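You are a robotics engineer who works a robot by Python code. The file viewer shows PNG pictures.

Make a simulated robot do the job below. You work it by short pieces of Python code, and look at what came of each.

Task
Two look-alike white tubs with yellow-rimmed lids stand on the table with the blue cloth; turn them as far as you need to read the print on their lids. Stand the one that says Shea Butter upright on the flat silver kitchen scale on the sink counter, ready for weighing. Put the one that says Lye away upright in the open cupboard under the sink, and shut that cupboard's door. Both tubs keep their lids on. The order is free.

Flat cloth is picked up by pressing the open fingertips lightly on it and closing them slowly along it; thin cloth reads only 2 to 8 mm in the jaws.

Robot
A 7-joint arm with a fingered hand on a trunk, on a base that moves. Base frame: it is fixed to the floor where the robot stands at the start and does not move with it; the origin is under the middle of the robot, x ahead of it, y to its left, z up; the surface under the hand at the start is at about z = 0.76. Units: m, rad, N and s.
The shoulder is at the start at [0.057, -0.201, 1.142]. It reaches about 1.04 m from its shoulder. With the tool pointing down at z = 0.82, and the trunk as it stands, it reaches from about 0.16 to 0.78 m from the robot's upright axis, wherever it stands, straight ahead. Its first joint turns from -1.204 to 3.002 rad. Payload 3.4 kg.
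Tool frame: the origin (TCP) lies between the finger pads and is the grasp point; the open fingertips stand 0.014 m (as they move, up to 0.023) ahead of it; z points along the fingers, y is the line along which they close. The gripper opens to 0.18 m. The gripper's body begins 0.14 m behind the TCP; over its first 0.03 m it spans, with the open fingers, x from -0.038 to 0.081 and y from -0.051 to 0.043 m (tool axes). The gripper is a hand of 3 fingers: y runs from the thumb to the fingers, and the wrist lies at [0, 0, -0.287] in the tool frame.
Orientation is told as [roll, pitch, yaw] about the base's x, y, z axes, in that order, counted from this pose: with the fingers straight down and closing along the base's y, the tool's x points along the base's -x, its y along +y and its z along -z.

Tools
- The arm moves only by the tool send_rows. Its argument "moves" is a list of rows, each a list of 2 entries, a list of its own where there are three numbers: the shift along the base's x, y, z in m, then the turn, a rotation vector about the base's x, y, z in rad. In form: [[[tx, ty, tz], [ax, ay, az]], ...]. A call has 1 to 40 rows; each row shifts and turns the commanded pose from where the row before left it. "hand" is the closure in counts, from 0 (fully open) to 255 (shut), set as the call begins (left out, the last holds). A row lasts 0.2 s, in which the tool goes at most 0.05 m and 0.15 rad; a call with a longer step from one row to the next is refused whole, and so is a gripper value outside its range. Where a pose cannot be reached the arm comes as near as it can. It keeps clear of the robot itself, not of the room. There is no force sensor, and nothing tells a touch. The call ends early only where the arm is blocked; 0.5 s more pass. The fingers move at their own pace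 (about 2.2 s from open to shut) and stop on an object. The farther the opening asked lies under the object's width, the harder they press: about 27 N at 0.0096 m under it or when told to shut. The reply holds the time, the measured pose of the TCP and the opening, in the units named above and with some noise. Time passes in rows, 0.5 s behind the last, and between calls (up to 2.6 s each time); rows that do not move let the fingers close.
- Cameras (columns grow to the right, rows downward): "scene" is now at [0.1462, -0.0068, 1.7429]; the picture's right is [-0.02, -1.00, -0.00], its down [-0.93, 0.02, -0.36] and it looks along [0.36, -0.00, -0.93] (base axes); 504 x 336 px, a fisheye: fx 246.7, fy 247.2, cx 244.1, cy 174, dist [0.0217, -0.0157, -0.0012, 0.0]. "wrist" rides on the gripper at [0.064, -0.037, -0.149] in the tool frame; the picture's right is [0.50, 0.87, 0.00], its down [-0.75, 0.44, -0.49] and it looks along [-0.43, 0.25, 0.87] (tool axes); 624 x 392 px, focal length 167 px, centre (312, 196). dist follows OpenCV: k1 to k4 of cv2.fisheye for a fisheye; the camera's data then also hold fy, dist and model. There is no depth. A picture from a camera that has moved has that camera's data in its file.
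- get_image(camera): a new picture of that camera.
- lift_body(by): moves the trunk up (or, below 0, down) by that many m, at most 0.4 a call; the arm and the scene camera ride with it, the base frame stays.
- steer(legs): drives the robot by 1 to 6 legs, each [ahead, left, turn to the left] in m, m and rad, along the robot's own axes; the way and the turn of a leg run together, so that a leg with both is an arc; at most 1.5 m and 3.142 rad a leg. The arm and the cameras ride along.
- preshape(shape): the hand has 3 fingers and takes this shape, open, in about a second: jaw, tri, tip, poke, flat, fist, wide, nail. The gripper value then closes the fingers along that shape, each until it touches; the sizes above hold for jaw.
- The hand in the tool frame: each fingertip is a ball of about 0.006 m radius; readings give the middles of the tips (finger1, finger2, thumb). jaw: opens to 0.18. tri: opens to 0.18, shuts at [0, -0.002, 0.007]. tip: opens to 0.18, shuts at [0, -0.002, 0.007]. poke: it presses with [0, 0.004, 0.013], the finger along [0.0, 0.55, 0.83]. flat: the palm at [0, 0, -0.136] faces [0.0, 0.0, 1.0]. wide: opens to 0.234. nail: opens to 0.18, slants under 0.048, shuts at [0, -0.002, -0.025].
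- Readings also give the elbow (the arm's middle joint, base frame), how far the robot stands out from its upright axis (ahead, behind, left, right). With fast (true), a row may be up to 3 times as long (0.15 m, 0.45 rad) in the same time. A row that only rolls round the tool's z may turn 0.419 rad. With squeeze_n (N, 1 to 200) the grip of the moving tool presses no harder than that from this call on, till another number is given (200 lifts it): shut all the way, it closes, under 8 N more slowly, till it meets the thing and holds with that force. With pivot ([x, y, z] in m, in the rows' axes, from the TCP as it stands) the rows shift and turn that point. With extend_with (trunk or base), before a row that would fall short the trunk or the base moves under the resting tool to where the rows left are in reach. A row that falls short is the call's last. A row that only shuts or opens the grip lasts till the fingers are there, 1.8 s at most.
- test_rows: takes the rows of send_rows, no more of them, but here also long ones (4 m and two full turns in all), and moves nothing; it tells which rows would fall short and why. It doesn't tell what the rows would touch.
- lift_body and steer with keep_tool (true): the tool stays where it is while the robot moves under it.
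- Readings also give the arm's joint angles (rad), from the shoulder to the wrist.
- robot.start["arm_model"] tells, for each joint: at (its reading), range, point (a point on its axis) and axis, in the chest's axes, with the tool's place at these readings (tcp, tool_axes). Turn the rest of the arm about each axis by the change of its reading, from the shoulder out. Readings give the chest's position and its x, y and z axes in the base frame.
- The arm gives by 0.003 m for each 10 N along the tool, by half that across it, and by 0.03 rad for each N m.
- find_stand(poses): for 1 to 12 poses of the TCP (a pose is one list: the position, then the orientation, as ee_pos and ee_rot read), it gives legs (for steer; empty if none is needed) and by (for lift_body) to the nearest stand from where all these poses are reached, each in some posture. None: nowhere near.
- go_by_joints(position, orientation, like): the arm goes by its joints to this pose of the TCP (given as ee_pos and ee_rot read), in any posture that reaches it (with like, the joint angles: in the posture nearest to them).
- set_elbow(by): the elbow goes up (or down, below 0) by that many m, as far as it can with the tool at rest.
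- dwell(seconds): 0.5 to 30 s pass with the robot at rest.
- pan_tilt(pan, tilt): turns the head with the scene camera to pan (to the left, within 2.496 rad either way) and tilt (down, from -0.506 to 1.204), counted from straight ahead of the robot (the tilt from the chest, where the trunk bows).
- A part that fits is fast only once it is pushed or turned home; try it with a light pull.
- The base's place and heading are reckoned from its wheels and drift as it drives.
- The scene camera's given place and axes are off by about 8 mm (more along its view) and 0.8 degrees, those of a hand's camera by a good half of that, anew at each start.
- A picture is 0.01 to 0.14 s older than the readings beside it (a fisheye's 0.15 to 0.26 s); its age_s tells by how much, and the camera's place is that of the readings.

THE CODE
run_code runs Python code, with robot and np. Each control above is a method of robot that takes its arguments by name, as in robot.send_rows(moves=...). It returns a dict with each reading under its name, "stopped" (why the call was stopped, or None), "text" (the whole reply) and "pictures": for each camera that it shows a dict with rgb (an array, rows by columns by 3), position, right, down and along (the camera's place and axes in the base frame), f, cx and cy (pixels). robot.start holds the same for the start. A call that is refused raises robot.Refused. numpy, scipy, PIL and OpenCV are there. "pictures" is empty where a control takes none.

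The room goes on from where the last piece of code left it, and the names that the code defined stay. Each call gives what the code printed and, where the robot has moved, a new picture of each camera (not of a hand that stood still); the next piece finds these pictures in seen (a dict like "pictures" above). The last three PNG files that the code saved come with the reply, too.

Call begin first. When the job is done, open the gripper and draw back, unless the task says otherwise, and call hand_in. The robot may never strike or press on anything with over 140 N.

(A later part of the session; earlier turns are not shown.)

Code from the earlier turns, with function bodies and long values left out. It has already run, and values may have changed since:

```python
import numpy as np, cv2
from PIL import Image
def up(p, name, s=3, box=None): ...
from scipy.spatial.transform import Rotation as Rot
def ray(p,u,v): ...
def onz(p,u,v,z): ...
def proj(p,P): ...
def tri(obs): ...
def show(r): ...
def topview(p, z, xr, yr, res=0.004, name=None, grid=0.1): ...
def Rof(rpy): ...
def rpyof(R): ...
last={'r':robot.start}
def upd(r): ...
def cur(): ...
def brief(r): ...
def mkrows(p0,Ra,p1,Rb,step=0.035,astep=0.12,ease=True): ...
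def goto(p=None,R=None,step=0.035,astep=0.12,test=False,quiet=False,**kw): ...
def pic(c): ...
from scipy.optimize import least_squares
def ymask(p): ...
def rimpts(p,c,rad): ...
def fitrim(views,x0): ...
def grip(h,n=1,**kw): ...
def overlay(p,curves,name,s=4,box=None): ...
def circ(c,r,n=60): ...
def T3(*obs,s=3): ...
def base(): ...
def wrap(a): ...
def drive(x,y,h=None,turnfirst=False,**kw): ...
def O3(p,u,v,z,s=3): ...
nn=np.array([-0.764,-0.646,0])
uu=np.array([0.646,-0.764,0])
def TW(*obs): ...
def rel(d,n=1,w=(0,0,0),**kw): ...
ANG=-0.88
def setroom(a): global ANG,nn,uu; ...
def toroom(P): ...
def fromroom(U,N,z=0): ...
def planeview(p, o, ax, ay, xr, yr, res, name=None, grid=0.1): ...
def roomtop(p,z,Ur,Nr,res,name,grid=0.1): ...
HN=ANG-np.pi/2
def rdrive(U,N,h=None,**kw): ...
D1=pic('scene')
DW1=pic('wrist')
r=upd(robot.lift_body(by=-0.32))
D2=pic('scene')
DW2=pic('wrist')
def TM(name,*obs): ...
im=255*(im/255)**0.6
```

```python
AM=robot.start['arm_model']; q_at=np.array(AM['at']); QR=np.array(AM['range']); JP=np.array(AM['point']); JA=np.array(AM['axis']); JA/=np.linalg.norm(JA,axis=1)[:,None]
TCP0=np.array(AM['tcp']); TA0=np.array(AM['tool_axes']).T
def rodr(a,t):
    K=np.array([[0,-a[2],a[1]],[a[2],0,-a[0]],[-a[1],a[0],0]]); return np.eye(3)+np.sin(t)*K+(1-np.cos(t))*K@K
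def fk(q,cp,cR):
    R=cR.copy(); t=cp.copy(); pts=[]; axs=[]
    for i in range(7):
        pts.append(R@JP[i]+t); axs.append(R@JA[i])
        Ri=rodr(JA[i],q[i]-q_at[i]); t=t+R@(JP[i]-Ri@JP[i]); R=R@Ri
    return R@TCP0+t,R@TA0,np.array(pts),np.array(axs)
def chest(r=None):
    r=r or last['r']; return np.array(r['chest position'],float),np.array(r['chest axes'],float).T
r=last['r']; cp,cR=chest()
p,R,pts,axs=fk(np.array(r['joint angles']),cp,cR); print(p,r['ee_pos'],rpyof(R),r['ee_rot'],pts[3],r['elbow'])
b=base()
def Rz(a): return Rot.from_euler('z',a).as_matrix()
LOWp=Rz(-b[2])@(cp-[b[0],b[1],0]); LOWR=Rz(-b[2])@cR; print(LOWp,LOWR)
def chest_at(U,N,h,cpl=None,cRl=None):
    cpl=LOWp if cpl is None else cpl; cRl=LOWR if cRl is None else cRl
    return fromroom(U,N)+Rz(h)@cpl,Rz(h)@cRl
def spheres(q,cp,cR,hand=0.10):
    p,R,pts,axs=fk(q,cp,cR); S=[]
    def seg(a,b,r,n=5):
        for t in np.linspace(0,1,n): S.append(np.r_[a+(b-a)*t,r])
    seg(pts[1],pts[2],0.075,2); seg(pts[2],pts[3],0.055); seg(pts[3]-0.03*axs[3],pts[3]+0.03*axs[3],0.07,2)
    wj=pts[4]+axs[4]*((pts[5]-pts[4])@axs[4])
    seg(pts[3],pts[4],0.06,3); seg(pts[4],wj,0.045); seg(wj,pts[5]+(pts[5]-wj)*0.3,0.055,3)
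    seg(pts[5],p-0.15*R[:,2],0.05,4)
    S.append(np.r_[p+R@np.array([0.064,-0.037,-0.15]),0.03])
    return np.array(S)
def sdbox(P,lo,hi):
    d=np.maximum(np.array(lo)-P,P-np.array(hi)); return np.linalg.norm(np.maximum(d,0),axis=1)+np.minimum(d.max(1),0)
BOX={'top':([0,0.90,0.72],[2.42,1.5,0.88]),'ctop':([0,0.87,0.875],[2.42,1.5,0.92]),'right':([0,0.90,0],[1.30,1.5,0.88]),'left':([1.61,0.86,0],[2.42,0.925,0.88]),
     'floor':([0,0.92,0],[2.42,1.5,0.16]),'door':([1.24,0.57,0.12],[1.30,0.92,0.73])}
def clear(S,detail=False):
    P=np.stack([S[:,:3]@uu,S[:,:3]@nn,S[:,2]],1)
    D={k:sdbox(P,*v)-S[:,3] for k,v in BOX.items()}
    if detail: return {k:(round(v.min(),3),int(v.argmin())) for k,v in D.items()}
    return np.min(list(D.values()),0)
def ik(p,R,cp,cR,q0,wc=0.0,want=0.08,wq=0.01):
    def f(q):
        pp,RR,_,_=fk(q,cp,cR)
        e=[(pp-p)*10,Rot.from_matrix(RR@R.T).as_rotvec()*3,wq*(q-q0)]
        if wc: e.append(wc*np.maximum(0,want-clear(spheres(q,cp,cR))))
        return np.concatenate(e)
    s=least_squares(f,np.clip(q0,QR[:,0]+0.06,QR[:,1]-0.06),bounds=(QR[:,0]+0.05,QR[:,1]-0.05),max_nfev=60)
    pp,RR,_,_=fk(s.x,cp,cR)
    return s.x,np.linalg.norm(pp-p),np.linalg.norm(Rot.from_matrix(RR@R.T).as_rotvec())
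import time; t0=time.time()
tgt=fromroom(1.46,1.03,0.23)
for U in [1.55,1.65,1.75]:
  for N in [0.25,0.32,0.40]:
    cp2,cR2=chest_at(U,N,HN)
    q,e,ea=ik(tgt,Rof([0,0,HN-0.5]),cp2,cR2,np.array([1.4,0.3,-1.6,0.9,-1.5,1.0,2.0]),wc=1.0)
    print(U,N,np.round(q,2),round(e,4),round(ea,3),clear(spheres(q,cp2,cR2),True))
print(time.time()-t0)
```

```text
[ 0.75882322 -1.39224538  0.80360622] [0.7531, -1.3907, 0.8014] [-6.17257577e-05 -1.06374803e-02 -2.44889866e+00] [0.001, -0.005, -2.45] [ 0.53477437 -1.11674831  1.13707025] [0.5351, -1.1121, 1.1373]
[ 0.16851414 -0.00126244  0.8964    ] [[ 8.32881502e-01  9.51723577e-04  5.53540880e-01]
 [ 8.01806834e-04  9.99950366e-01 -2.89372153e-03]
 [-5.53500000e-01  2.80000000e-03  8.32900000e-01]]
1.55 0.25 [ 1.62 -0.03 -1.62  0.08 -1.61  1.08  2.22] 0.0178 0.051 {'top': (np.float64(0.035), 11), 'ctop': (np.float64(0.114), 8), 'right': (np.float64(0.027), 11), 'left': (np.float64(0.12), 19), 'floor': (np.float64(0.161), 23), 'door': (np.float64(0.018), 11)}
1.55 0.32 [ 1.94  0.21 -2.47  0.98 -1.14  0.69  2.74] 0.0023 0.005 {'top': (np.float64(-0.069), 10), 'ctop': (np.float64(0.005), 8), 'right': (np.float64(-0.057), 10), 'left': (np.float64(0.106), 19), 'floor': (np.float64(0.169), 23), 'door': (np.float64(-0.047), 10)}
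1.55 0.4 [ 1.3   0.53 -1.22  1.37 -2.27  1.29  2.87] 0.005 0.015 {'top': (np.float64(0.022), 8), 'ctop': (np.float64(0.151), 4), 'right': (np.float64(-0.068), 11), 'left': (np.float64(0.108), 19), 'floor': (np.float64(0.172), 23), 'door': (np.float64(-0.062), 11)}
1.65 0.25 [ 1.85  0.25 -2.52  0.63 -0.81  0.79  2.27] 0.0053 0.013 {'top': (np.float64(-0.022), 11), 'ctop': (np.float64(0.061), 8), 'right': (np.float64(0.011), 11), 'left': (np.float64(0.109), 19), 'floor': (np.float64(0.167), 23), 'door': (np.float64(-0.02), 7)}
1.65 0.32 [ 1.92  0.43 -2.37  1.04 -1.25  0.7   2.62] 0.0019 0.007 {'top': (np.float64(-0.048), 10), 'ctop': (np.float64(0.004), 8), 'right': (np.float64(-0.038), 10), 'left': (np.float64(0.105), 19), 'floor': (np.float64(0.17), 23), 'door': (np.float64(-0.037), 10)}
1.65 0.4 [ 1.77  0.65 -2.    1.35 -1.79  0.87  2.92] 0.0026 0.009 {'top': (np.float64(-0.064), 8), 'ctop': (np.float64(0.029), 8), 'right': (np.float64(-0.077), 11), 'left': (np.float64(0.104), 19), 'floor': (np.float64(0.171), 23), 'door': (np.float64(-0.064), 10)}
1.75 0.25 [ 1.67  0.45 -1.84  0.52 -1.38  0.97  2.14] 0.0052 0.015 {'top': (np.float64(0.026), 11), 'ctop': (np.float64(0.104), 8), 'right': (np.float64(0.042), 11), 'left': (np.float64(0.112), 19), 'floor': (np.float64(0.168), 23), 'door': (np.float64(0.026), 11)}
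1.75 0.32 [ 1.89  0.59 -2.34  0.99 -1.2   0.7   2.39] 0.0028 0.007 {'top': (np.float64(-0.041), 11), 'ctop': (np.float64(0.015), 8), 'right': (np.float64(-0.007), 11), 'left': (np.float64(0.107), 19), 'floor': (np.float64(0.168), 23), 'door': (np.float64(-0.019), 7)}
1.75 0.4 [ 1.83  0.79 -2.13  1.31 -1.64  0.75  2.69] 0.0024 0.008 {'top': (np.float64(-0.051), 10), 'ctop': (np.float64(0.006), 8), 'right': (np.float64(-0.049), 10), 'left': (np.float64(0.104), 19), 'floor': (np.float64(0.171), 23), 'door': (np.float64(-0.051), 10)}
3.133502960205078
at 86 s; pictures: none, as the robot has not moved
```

```python
t0=time.time()
res=[]
for U in [1.62,1.70]:
  for N in [0.28,0.35,0.42]:
    cp2,cR2=chest_at(U,N,HN)
    for q0 in ([0.9,0.1,0.0,1.0,0.0,-1.3,0.0],[0.9,0.1,0.0,1.0,2.7,1.3,2.0],[0.9,0.1,-0.4,1.0,-2.7,1.3,2.0]):
        best=None
        # free yaw: solve with q7 free afterwards
        def f(q):
            pp,RR,_,_=fk(q,cp2,cR2)
            return np.concatenate([(pp-tgt)*20,(RR[:,2]-[0,0,-1])*5,0.01*(q-np.array(q0)),np.maximum(0,0.10-clear(spheres(q,cp2,cR2)))])
        s=least_squares(f,q0,bounds=(QR[:,0]+0.1,QR[:,1]-0.1),max_nfev=50)
        q=s.x; pp,RR,pts,_=fk(q,cp2,cR2)
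        print(U,N,np.round(q,2),round(np.linalg.norm(pp-tgt),4),'yaw-HN',round(wrap(rpyof(RR)[2]-HN),2),'clr',round(clear(spheres(q,cp2,cR2)).min(),3),'elbow',np.round(toroom(pts[3]),2))
print(time.time()-t0)
```

```text
1.62 0.28 [ 1.08 -0.11 -0.12  1.01 -0.04 -1.52 -0.52] 0.0003 yaw-HN -0.89 clr 0.056 elbow [1.47 0.67 0.57]
1.62 0.28 [ 1.12 -0.3   0.61  1.14  2.62  1.47  1.92] 0.0003 yaw-HN -0.74 clr 0.044 elbow [1.52 0.67 0.58]
1.62 0.28 [ 1.17  0.21 -0.38  0.93 -2.76  1.45  2.01] 0.0022 yaw-HN -0.27 clr -0.045 elbow [1.35 0.7  0.59]
1.62 0.35 [ 0.86 -0.12 -0.12  1.33 -0.08 -1.62 -0.53] 0.0003 yaw-HN -0.89 clr 0.055 elbow [1.47 0.67 0.53]
1.62 0.35 [ 0.89 -0.3   0.46  1.43  2.74  1.58  1.93] 0.0003 yaw-HN -0.74 clr 0.044 elbow [1.52 0.67 0.54]
1.62 0.35 [ 0.97  0.28 -0.35  1.26 -2.76  1.56  2.  ] 0.0021 yaw-HN -0.2 clr -0.07 elbow [1.33 0.7  0.55]
1.62 0.42 [ 0.68 -0.12 -0.14  1.57 -0.1  -1.68 -0.53] 0.0003 yaw-HN -0.89 clr 0.055 elbow [1.47 0.67 0.51]
1.62 0.42 [ 0.71 -0.3   0.36  1.63  2.76  1.66  2.03] 0.0027 yaw-HN -0.82 clr 0.055 elbow [1.53 0.68 0.52]
1.62 0.42 [ 0.79  0.33 -0.33  1.51 -2.76  1.61  2.02] 0.002 yaw-HN -0.17 clr -0.089 elbow [1.31 0.71 0.53]
1.7 0.28 [ 1.07  0.12 -0.3   1.08  0.25 -1.52 -0.48] 0.0003 yaw-HN -0.89 clr 0.058 elbow [1.46 0.67 0.56]
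1.7 0.28 [ 1.11 -0.14  0.57  1.11  2.76  1.51  1.93] 0.0003 yaw-HN -0.79 clr 0.045 elbow [1.54 0.68 0.57]
1.7 0.28 [ 1.14  0.29 -0.25  0.94 -2.76  1.45 -0.52] 0.0013 yaw-HN 2.11 clr 0.001 elbow [1.4  0.68 0.59]
1.7 0.35 [ 0.86  0.12 -0.22  1.38  0.17 -1.63 -0.49] 0.0003 yaw-HN -0.89 clr 0.057 elbow [1.46 0.67 0.53]
1.7 0.35 [ 0.92 -0.23  0.6   1.42  2.76  1.59  1.9 ] 0.0002 yaw-HN -0.86 clr 0.048 elbow [1.57 0.68 0.54]
1.7 0.35 [ 0.92  0.34 -0.19  1.27 -2.76  1.55  1.92] 0.0013 yaw-HN -0.27 clr -0.018 elbow [1.38 0.68 0.55]
1.7 0.42 [ 0.67  0.12 -0.18  1.62  0.13 -1.68  0.69] 0.0003 yaw-HN -2.08 clr 0.057 elbow [1.46 0.67 0.51]
1.7 0.42 [ 0.77 -0.3   0.6   1.64  2.76  1.64  2.9 ] 0.0018 yaw-HN -1.93 clr 0.03 elbow [1.6  0.7  0.53]
1.7 0.42 [ 0.72  0.36 -0.13  1.51 -2.76  1.61  1.92] 0.0012 yaw-HN -0.25 clr -0.029 elbow [1.37 0.68 0.53]
1.5309925079345703
at 86 s; pictures: none, as the robot has not moved
```

```python
r=upd(robot.lift_body(by=0.28)); brief(r)
r=rdrive(1.68,-0.30)
r=upd(robot.lift_body(by=0.22)); brief(r); print(r['chest position'],r['chest axes'])
b=base(); cp,cR=chest()
HIp=Rz(-b[2])@(cp-[b[0],b[1],0]); HIR=Rz(-b[2])@cR; print(HIp,HIR)
def rob(a,l,z):
    b=base(); return np.array([b[0],b[1],0])+Rz(b[2])@np.array([a,l,z])
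for z in [0.85,0.95,1.0]:
  for a in [0.5,0.6]:
    q,e,ea=ik(rob(a,-0.22,z),Rof([0,0,b[2]-0.9]),cp,cR,np.array([0.86,0.12,-0.22,1.38,0.17,-1.63,-0.49])); print(z,a,np.round(q,2),round(e,4),round(ea,3))
```

```text
t 90.6 pos [0.7536, -1.3897, 1.0815] rot [0.006, -0.001, -2.449] w 0.1621 stopped None
   q [2.267, 0.44, -1.822, 1.723, -1.033, 1.518, 2.768] elbow [0.6099, -1.0643, 1.3713] base [1.0916, -1.1007, -2.45] trunk [-0.281, 0.261] out [0.555, 0.29, 0.26, 0.414]
t 92.9 pos [0.9633, -1.3932, 1.0808] rot [0.003, -0.003, -2.448] w 0.1621 stopped None
   q [2.269, 0.435, -1.822, 1.723, -1.035, 1.518, 2.772] elbow [0.8173, -1.0677, 1.3713] base [1.3031, -1.0994, -2.449] trunk [-0.279, 0.263] out [0.555, 0.281, 0.27, 0.412]
   room [ 1.678 -0.304  0.   ] dh 0.002
t 96.2 pos [0.9627, -1.3934, 1.2999] rot [0.003, -0.001, -2.45] w 0.1621 stopped None
   q [2.039, 0.429, -1.681, 1.632, -1.148, 1.63, 2.763] elbow [0.8258, -1.0677, 1.5549] base [1.303, -1.0992, -2.449] trunk [-0.499, 0.043] out [0.556, 0.281, 0.27, 0.407]
[1.2967, -1.1029, 1.3921] [[-0.7704, -0.6376, -0.0042], [0.6375, -0.7704, 0.0029], [-0.0051, -0.0005, 1.0]]
[ 7.21101463e-03 -1.17527358e-03  1.39210000e+00] [[ 1.0000242   0.00131146  0.00424419]
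 [-0.0012345   0.99996034 -0.00287173]
 [-0.0042      0.0029      1.        ]]
0.85 0.5 [ 0.28  0.25 -0.34  1.76  0.35 -1.93 -0.27] 0.0 0.0
0.85 0.6 [ 0.52  0.08 -0.23  1.34  0.19 -1.83 -0.46] 0.0 0.0
0.95 0.5 [ 0.52  0.62 -0.64  1.99  0.86 -1.96  0.16] 0.0 0.0
0.95 0.6 [ 0.67  0.39 -0.57  1.59  0.69 -1.96 -0.1 ] 0.0 0.0
1.0 0.5 [ 0.67  0.72 -0.73  2.06  1.04 -1.96  0.28] 0.0 0.0
1.0 0.6 [ 0.81  0.52 -0.71  1.67  0.91 -1.96  0.05] 0.0 0.0
at 96 s; pictures: scene, wrist
```

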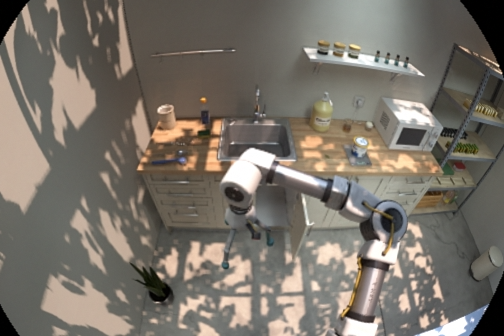

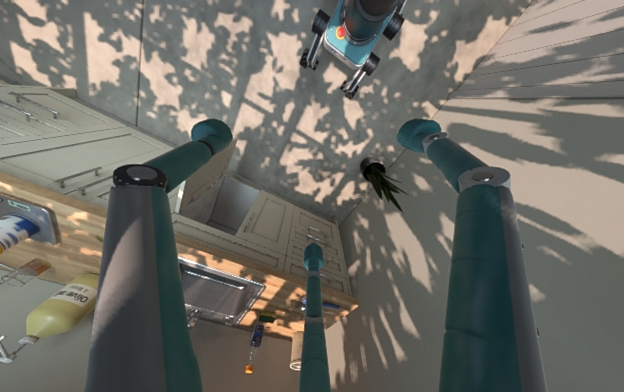

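```python
qa=np.array(last['r']['joint angles']); qb=np.array([0.52,0.08,-0.23,1.34,0.19,-1.83,-0.46])
cp,cR=chest(); b=base()
for t in np.linspace(0,1,9):
    q=qa+(qb-qa)*t; p,R,pts,_=fk(q,cp,cR)
    print(round(t,2),np.round(toroom(p),2),np.round(toroom(pts[5]),2),np.round(toroom(pts[3]),2),round(clear(spheres(q,cp,cR)).min(),2))
```

```text
0.0 [1.69 0.14 1.3 ] [1.69 0.14 1.59] [1.35 0.04 1.55] 0.85
0.12 [1.87 0.12 1.35] [1.7  0.15 1.58] [1.36 0.07 1.5 ] 0.82
0.25 [1.97 0.14 1.48] [1.7  0.18 1.57] [1.38 0.09 1.43] 0.76
0.38 [1.96 0.24 1.62] [1.68 0.21 1.55] [1.39 0.09 1.37] 0.71
0.5 [1.85 0.4  1.65] [1.65 0.25 1.52] [1.41 0.09 1.3 ] 0.67
0.62 [1.69 0.55 1.54] [1.6  0.29 1.45] [1.42 0.07 1.24] 0.65
0.75 [1.56 0.59 1.3 ] [1.56 0.32 1.37] [1.43 0.03 1.18] 0.53
0.88 [1.48 0.5  1.04] [1.51 0.32 1.26] [ 1.44 -0.01  1.12] 0.44
1.0 [1.46 0.3  0.85] [1.46 0.3  1.14] [ 1.46 -0.06  1.07] 0.37
at 96 s; pictures: none, as the robot has not moved
```

```python
def gojq(q):
    cp,cR=chest(); p,R,_,_=fk(np.array(q),cp,cR)
    r=upd(robot.go_by_joints(position=p.tolist(),orientation=rpyof(R).tolist(),like=[float(x) for x in q])); brief(r); return r
for t in [0.25,0.6,0.8,1.0]:
    try: r=gojq(qa+(qb-qa)*t)
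    except robot.Refused as e: print('refused',t,e); break
    if r['stopped']: break
print(r['text'])
```

```text
t 99.0 pos [1.1451, -1.604, 1.4833] rot [1.203, -0.471, -2.134] w 0.1621 stopped None
   q [1.859, 0.386, -1.602, 1.627, -0.45, 0.604, 1.724] elbow [0.8114, -1.0963, 1.4978] base [1.303, -1.0992, -2.449] trunk [-0.499, 0.043] out [0.582, 0.281, 0.332, 0.386]
refused 0.6 it found no way there; nothing moved
t: 99.0
ee_pos: [1.1451, -1.604, 1.4833]
ee_rot: [1.203, -0.471, -2.134]
gripper_width: 0.1621
shape: jaw
fingertips: [[0.0753, 0.0435, 0.0069], [-0.0755, 0.0444, 0.0072], [0.0002, -0.0884, 0.0058]]
joint angles: [1.859, 0.386, -1.602, 1.627, -0.45, 0.604, 1.724]
elbow: [0.8114, -1.0963, 1.4978]
trunk travel left (down, up): [-0.499, 0.043]
robot x, y, heading: [1.303, -1.0992, -2.449]
stands out: [0.582, 0.281, 0.332, 0.386]
chest position: [1.2968, -1.1034, 1.3916]
chest axes: [[-0.7704, -0.6376, -0.0044], [0.6376, -0.7704, 0.0025], [-0.005, -0.0009, 1.0]]
head pan, tilt: [0.002, 0.798]
at 99 s; pictures: scene, wrist
```

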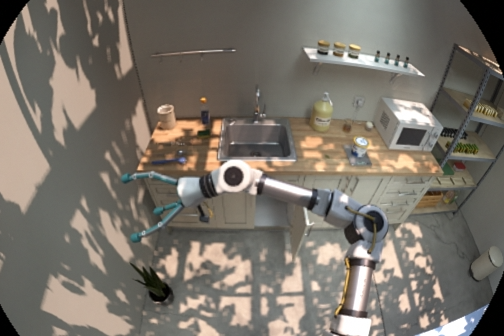

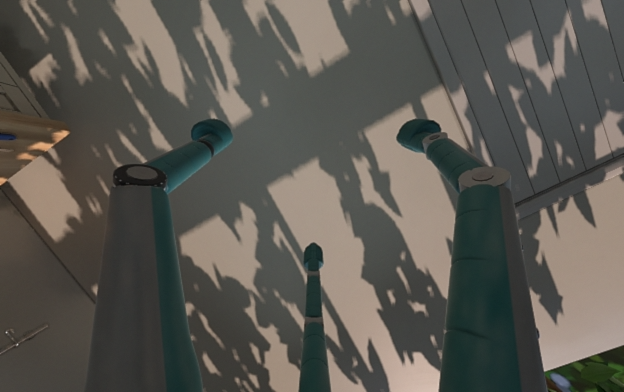

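```python
for it in range(8):
    qa=np.array(last['r']['joint angles'])
    d=qb-qa; m=np.abs(d).max()
    if m<0.15: break
    ok=False
    for st in [0.9,0.7,0.5,1.2]:
        try:
            r=gojq(qa+d*min(1,st/m)); ok=True; print('   wanted',np.round(qa+d*min(1,st/m),2)); break
        except robot.Refused as e: print('refused',st,e)
    if not ok or r['stopped'] or st/m>=1: break
```

```text
t 101.7 pos [0.8588, -1.7103, 1.6253] rot [1.994, -0.468, 2.892] w 0.1621 stopped None
   q [2.313, 0.218, -2.409, 1.421, -0.862, -0.74, 2.794] elbow [0.8895, -1.1018, 1.635] base [1.303, -1.0992, -2.449] trunk [-0.499, 0.043] out [0.794, 0.281, 0.27, 0.35]
   wanted [ 1.36  0.27 -1.09  1.52 -0.21 -0.3   0.92]
refused 0.9 it found no way there; nothing moved
refused 0.7 it found no way there; nothing moved
t 103.7 pos [0.9014, -1.7288, 1.6446] rot [2.191, -0.383, 2.702] w 0.1621 stopped None
   q [2.154, 0.143, -2.225, 1.435, -0.616, -0.977, 2.395] elbow [0.8816, -1.1497, 1.5877] base [1.3031, -1.0992, -2.449] trunk [-0.499, 0.043] out [0.781, 0.281, 0.306, 0.315]
   wanted [ 2.04  0.2  -2.07  1.41 -0.7  -0.91  2.29]
t 106.0 pos [0.7949, -1.706, 1.5942] rot [1.98, -0.209, 2.235] w 0.1621 stopped None
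   q [2.004, 0.089, -2.059, 1.475, -0.047, -1.33, 1.864] elbow [0.8801, -1.1852, 1.5412] base [1.303, -1.0992, -2.449] trunk [-0.499, 0.043] out [0.824, 0.281, 0.27, 0.286]
   wanted [ 1.64  0.12 -1.6   1.41 -0.36 -1.25  1.5 ]
t 107.8 pos [0.7159, -1.6706, 1.4104] rot [1.347, -0.403, 2.173] w 0.1621 stopped None
   q [1.6, 0.126, -1.553, 1.463, 0.23, -1.524, 1.124] elbow [0.8502, -1.1937, 1.3979] base [1.303, -1.0992, -2.449] trunk [-0.499, 0.043] out [0.847, 0.281, 0.27, 0.283]
   wanted [ 1.43  0.09 -1.35  1.42  0.04 -1.52  0.96]
t 110.8 pos [0.6519, -1.5458, 1.1277] rot [0.501, -0.421, 2.62] w 0.1621 stopped None
   q [0.983, 0.086, -0.791, 1.398, 0.183, -1.71, 0.22] elbow [0.8955, -1.1658, 1.189] base [1.303, -1.0992, -2.449] trunk [-0.491, 0.052] out [0.856, 0.281, 0.27, 0.293]
   wanted [ 0.99  0.1  -0.8   1.39  0.21 -1.7   0.22]
t 113.3 pos [0.7026, -1.3119, 0.8391] rot [0.004, 0.0, 2.931] w 0.1621 stopped None
   q [0.51, 0.082, -0.234, 1.361, 0.19, -1.836, -0.45] elbow [0.9794, -1.0795, 1.0645] base [1.303, -1.0992, -2.449] trunk [-0.491, 0.052] out [0.691, 0.281, 0.27, 0.292]
   wanted [ 0.52  0.08 -0.23  1.34  0.19 -1.83 -0.46]
at 113 s; pictures: scene, wrist
```

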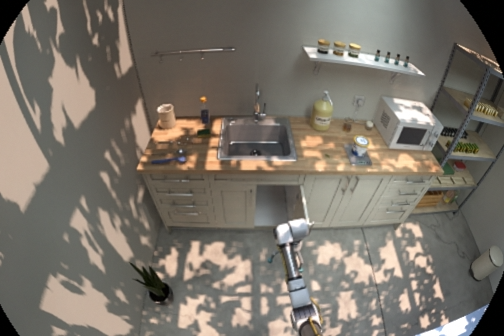

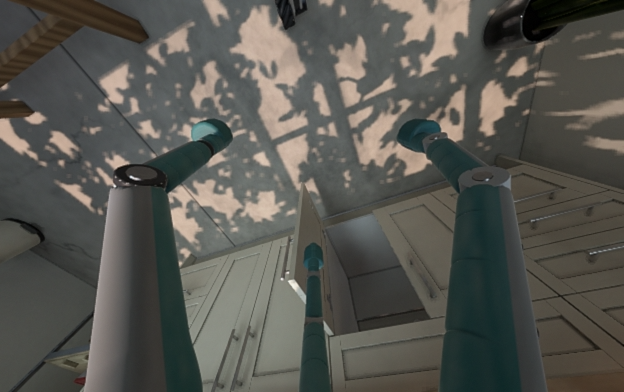

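```python
r=upd(robot.lift_body(by=-0.25)); brief(r)
DW3=pic('wrist')
r=upd(robot.lift_body(by=-0.24)); brief(r)
DW4=pic('wrist'); up(DW4,'w1.png',2.5)
print(toroom(r['ee_pos']),toroom(r['elbow']))
```

```text
t 117.1 pos [0.7015, -1.3133, 0.59] rot [0.006, 0.002, 2.931] w 0.1621 stopped None
   q [0.543, 0.134, -0.269, 1.545, 0.241, -1.897, -0.391] elbow [0.9594, -1.0669, 0.7938] base [1.3029, -1.0993, -2.449] trunk [-0.241, 0.302] out [0.691, 0.281, 0.27, 0.313]
t 120.8 pos [0.7011, -1.3124, 0.3505] rot [-0.003, 0.002, 2.931] w 0.1621 stopped None
   q [0.705, 0.237, -0.3, 1.986, 0.286, -2.018, -0.264] elbow [0.926, -1.0499, 0.5183] base [1.303, -1.0993, -2.449] trunk [-0.001, 0.542] out [0.691, 0.281, 0.27, 0.353]
[1.45822437 0.29583213 0.3505    ] [ 1.39920071 -0.04475922  0.5183    ]
at 121 s; pictures: scene, wrist, w1.png
```

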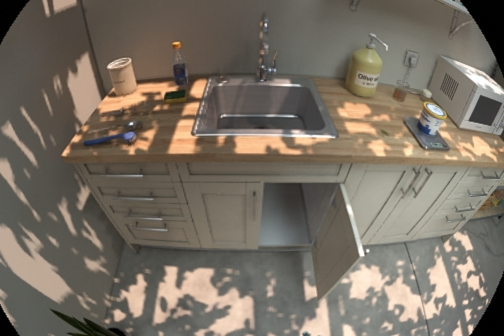

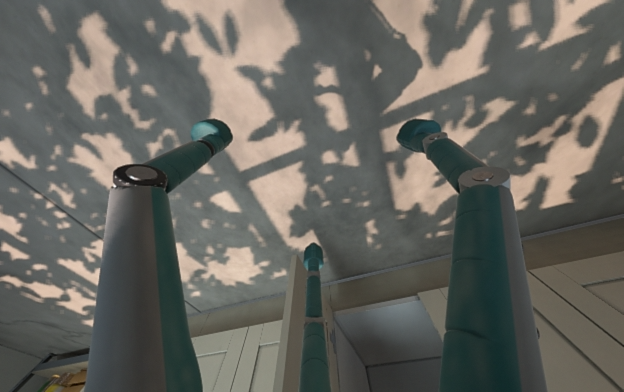

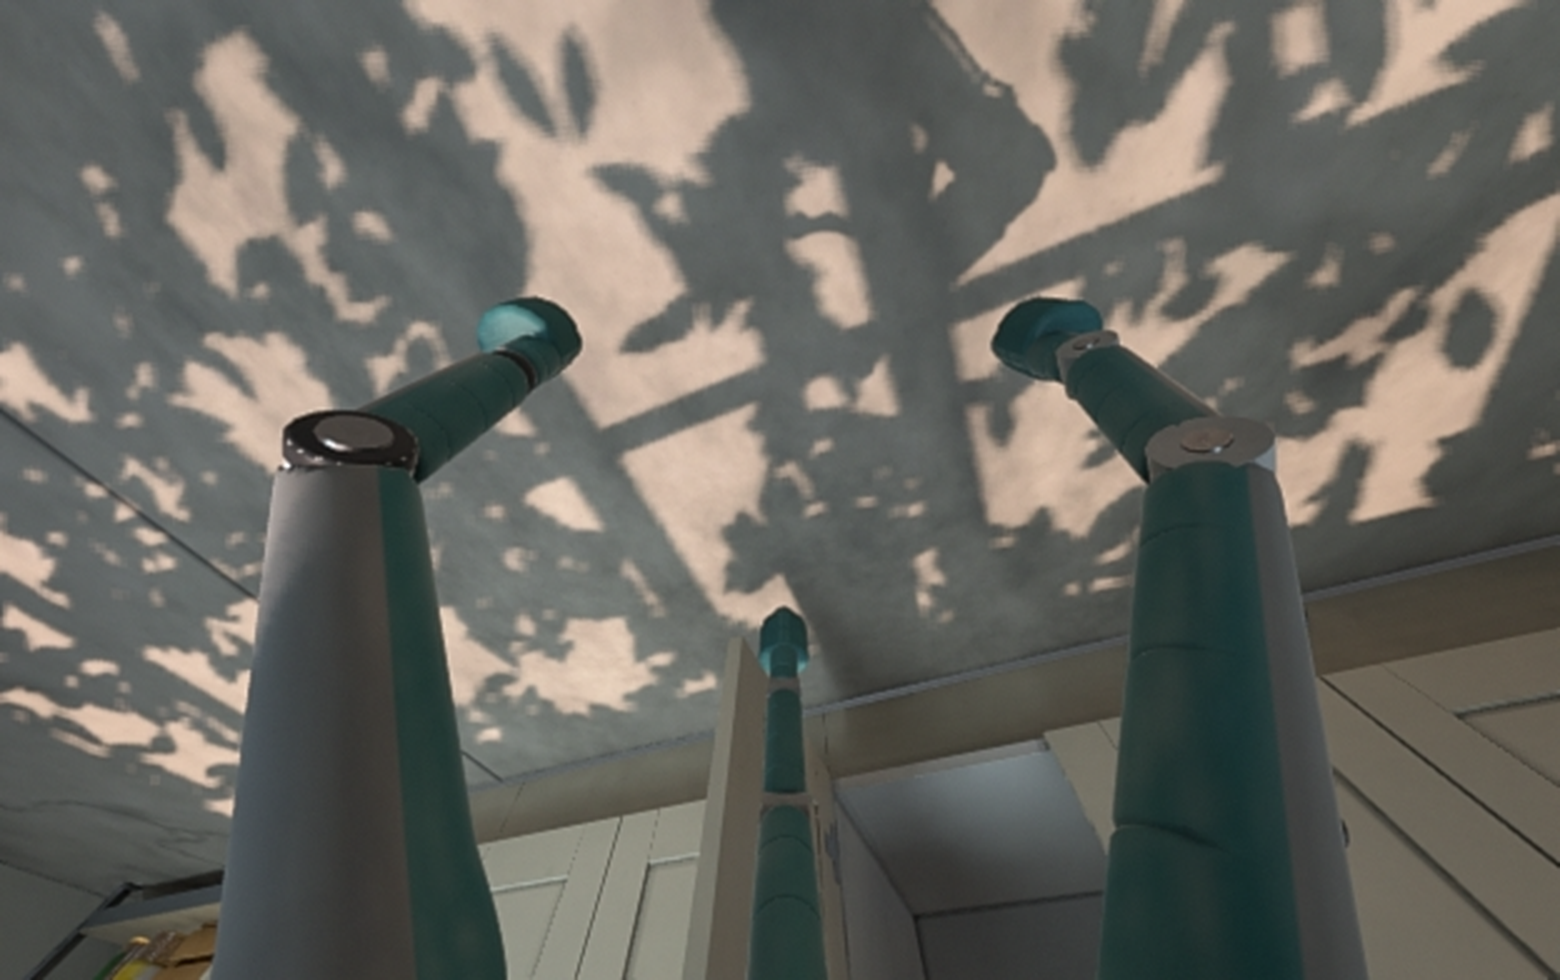

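```python
def status():
    r=last['r']; cp,cR=chest(); q=np.array(r['joint angles']); b=base()
    print('   TCP room',np.round(toroom(r['ee_pos']),3),'elbow',np.round(toroom(r['elbow']),3),'base',np.round(toroom([b[0],b[1],0]),3),round(wrap(b[2]-HN),3),{k:(float(v[0]),v[1]) for k,v in clear(spheres(q,cp,cR),True).items()})
RC=Rof([0,0,HN-0.9])
r=goto(fromroom(1.46,0.40,0.28),RC); status()
DW5=pic('wrist')
r=rdrive(1.69,0.02); status()
DW6=pic('wrist'); up(DW6,'w1.png',2.5); D3=pic('scene'); up(D3,'s1.png',3)
```

```text
t 122.3 pos [0.6241, -1.3808, 0.2788] rot [-0.002, 0.002, 2.933] w 0.1621 stopped None
   q [0.925, 0.206, -0.374, 1.496, 0.307, -1.738, -0.316] elbow [0.8713, -1.1102, 0.5418] base [1.303, -1.0992, -2.449] trunk [-0.001, 0.542] out [0.794, 0.281, 0.27, 0.343]
   TCP room [1.462 0.399 0.279] elbow [1.411 0.036 0.542] base [ 1.677 -0.304  0.   ] 0.002 {'top': (0.463, 19), 'ctop': (0.501, 19), 'right': (0.462, 19), 'left': (0.429, 19), 'floor': (0.54, 23), 'door': (0.167, 19)}
t 124.4 pos [0.3822, -1.6036, 0.2774] rot [0.001, 0.0, 2.936] w 0.1621 stopped None
   q [0.923, 0.208, -0.374, 1.497, 0.307, -1.737, -0.314] elbow [0.6279, -1.3328, 0.5412] base [1.0606, -1.3233, -2.447] trunk [-0.003, 0.54] out [0.794, 0.286, 0.271, 0.344]
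   room [1.696 0.026 0.   ] dh 0.004
   TCP room [1.479 0.727 0.277] elbow [1.427 0.365 0.541] base [1.696 0.026 0.   ] 0.004 {'top': (0.171, 19), 'ctop': (0.28, 19), 'right': (0.18, 19), 'left': (0.117, 17), 'floor': (0.286, 23), 'door': (0.109, 19)}
at 124 s; pictures: scene, wrist, w1.png, s1.png
```

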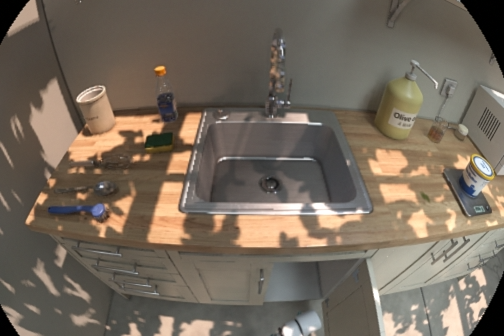

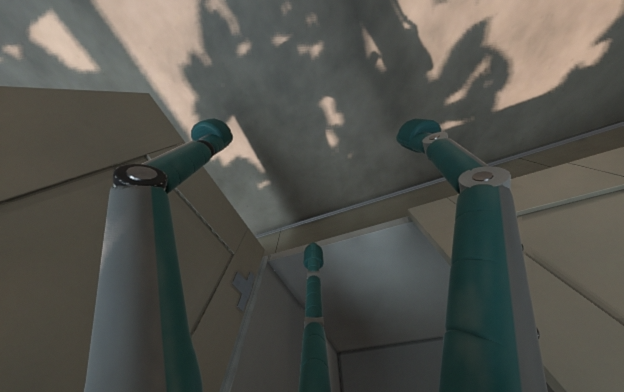

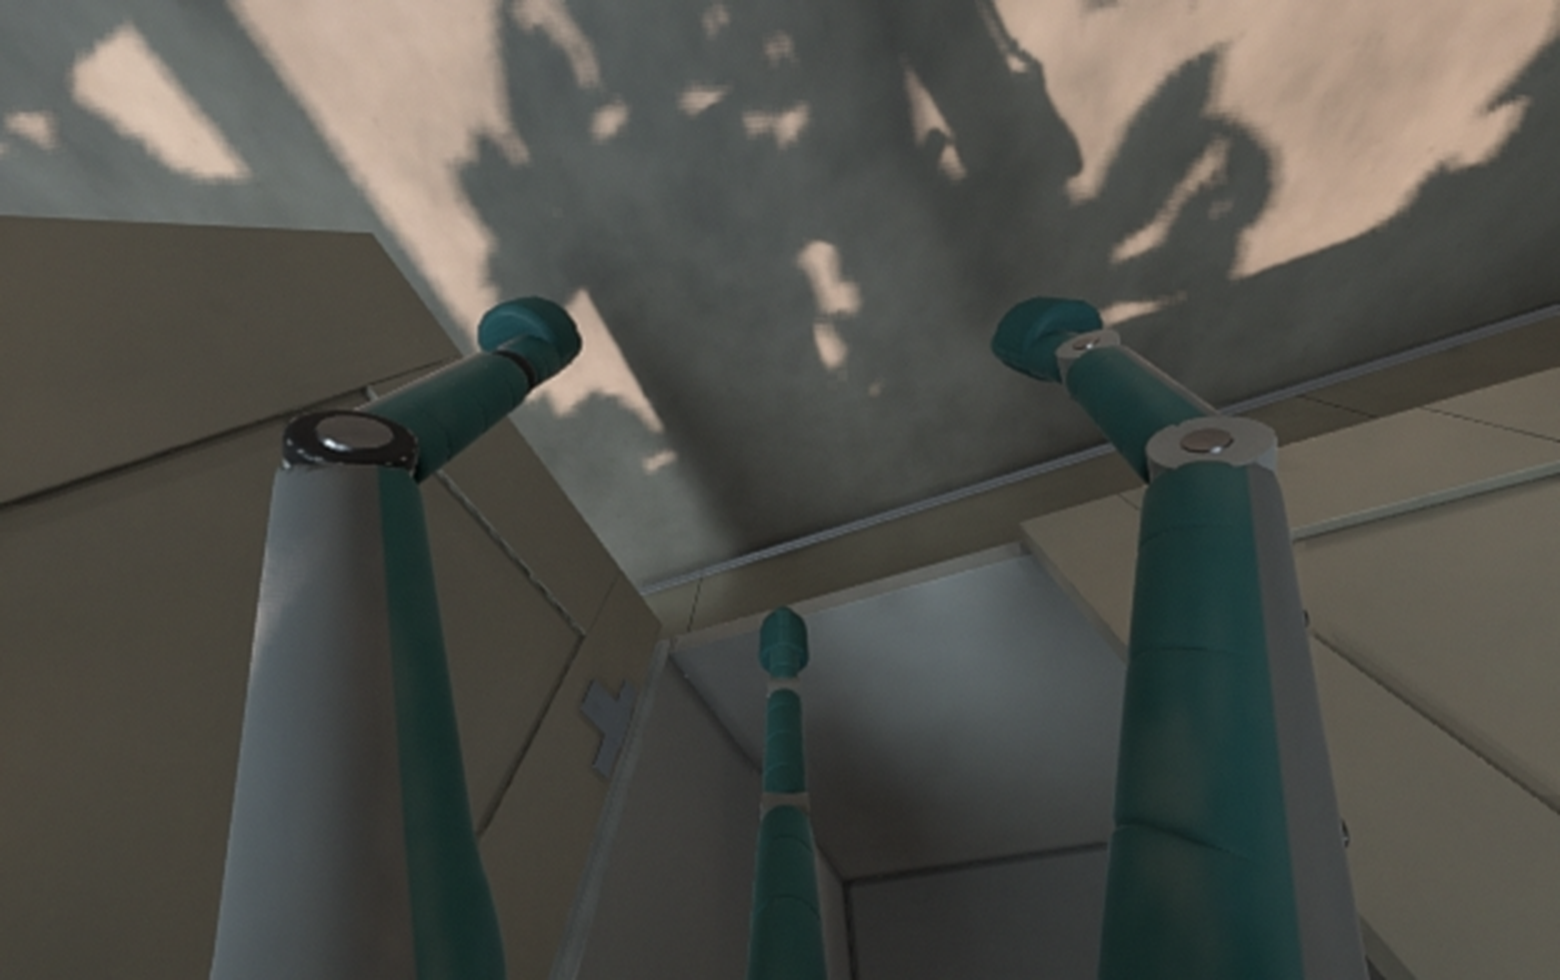

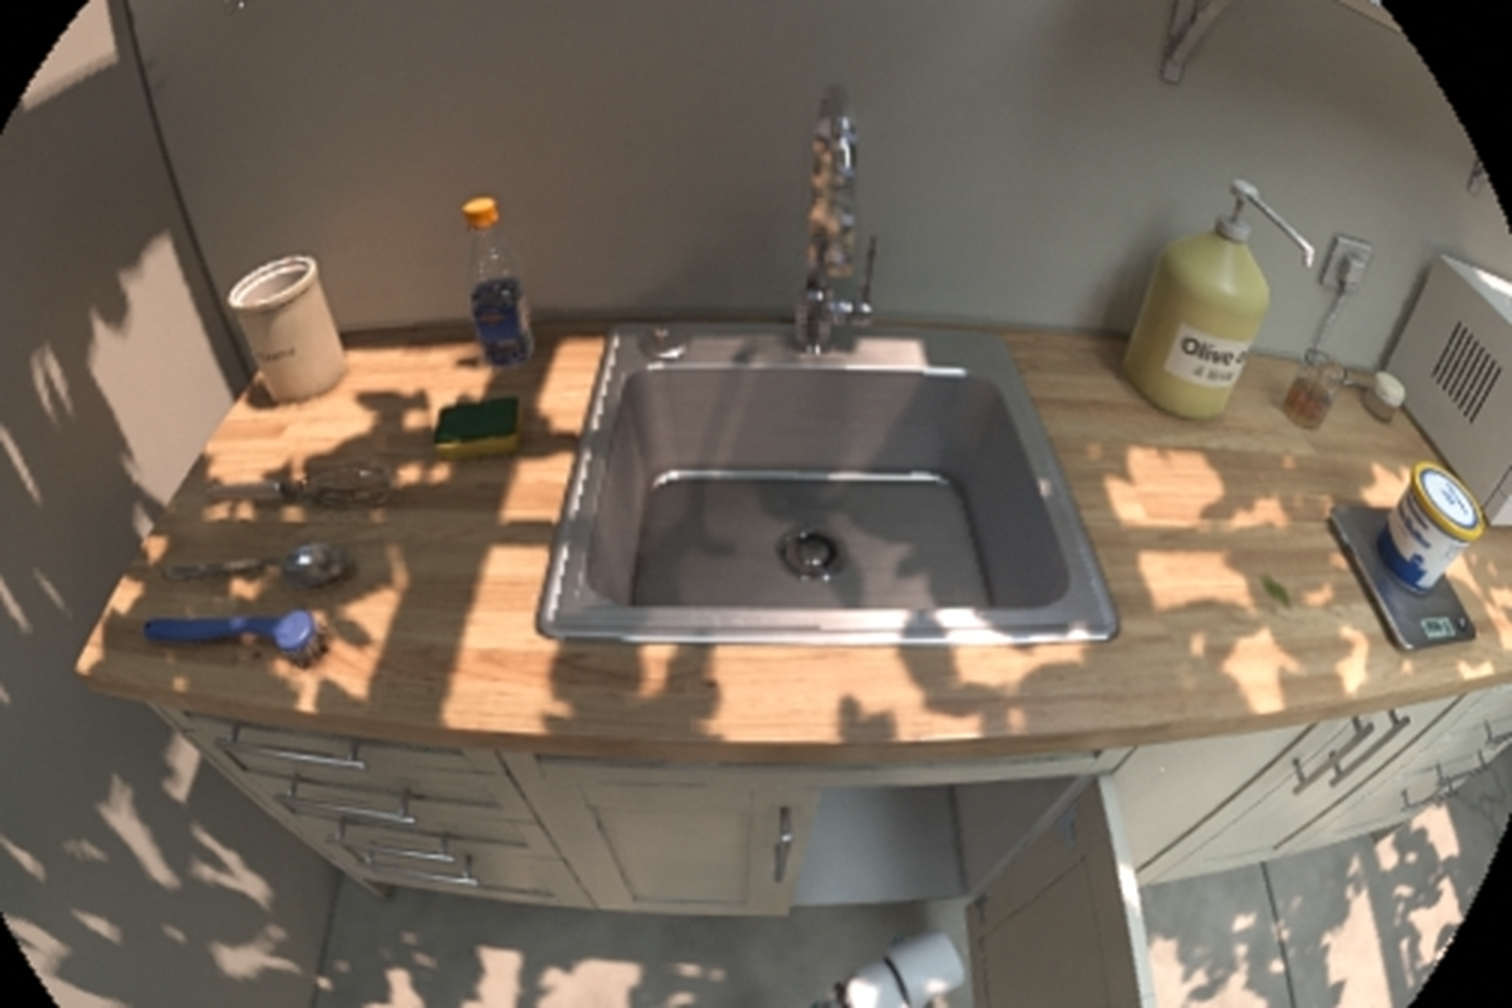

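```python
r=goto(fromroom(1.465,0.80,0.21),RC); status()
DW7=pic('wrist')
r=goto(fromroom(1.465,0.80,0.34),RC); status()
DW8=pic('wrist')
def upg(p,name,s=2.5,g=0.6,box=None):
    im=np.asarray(p['rgb']).astype(float); im=255*(im/255)**g
    up({'rgb':im},name,s,box)
upg(DW7,'w1.png'); upg(DW8,'w2.png'); upg(DW6,'w3.png')
```

```text
t 126.0 pos [0.3189, -1.6392, 0.2097] rot [0.001, 0.0, 2.936] w 0.1621 stopped None
   q [1.152, 0.155, -0.447, 0.953, 0.356, -1.431, -0.405] elbow [0.586, -1.3963, 0.582] base [1.061, -1.323, -2.447] trunk [-0.003, 0.54] out [0.866, 0.286, 0.271, 0.324]
   TCP room [1.467 0.799 0.21 ] elbow [1.45  0.438 0.582] base [1.696 0.025 0.   ] 0.004 {'top': (0.183, 19), 'ctop': (0.323, 19), 'right': (0.125, 19), 'left': (0.057, 17), 'floor': (0.19, 23), 'door': (0.095, 19)}
t 128.0 pos [0.3167, -1.6385, 0.3405] rot [-0.003, 0.003, 2.928] w 0.1621 stopped None
   q [1.15, 0.197, -0.365, 1.323, 0.36, -1.798, -0.358] elbow [0.5736, -1.3814, 0.5854] base [1.061, -1.323, -2.447] trunk [-0.003, 0.54] out [0.869, 0.286, 0.271, 0.34]
   TCP room [1.465 0.8   0.34 ] elbow [1.43  0.438 0.585] base [1.696 0.025 0.   ] 0.004 {'top': (0.074, 19), 'ctop': (0.196, 19), 'right': (0.12, 19), 'left': (0.059, 17), 'floor': (0.307, 23), 'door': (0.093, 19)}
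at 128 s; pictures: scene, wrist, w1.png, w2.png, w3.png
```

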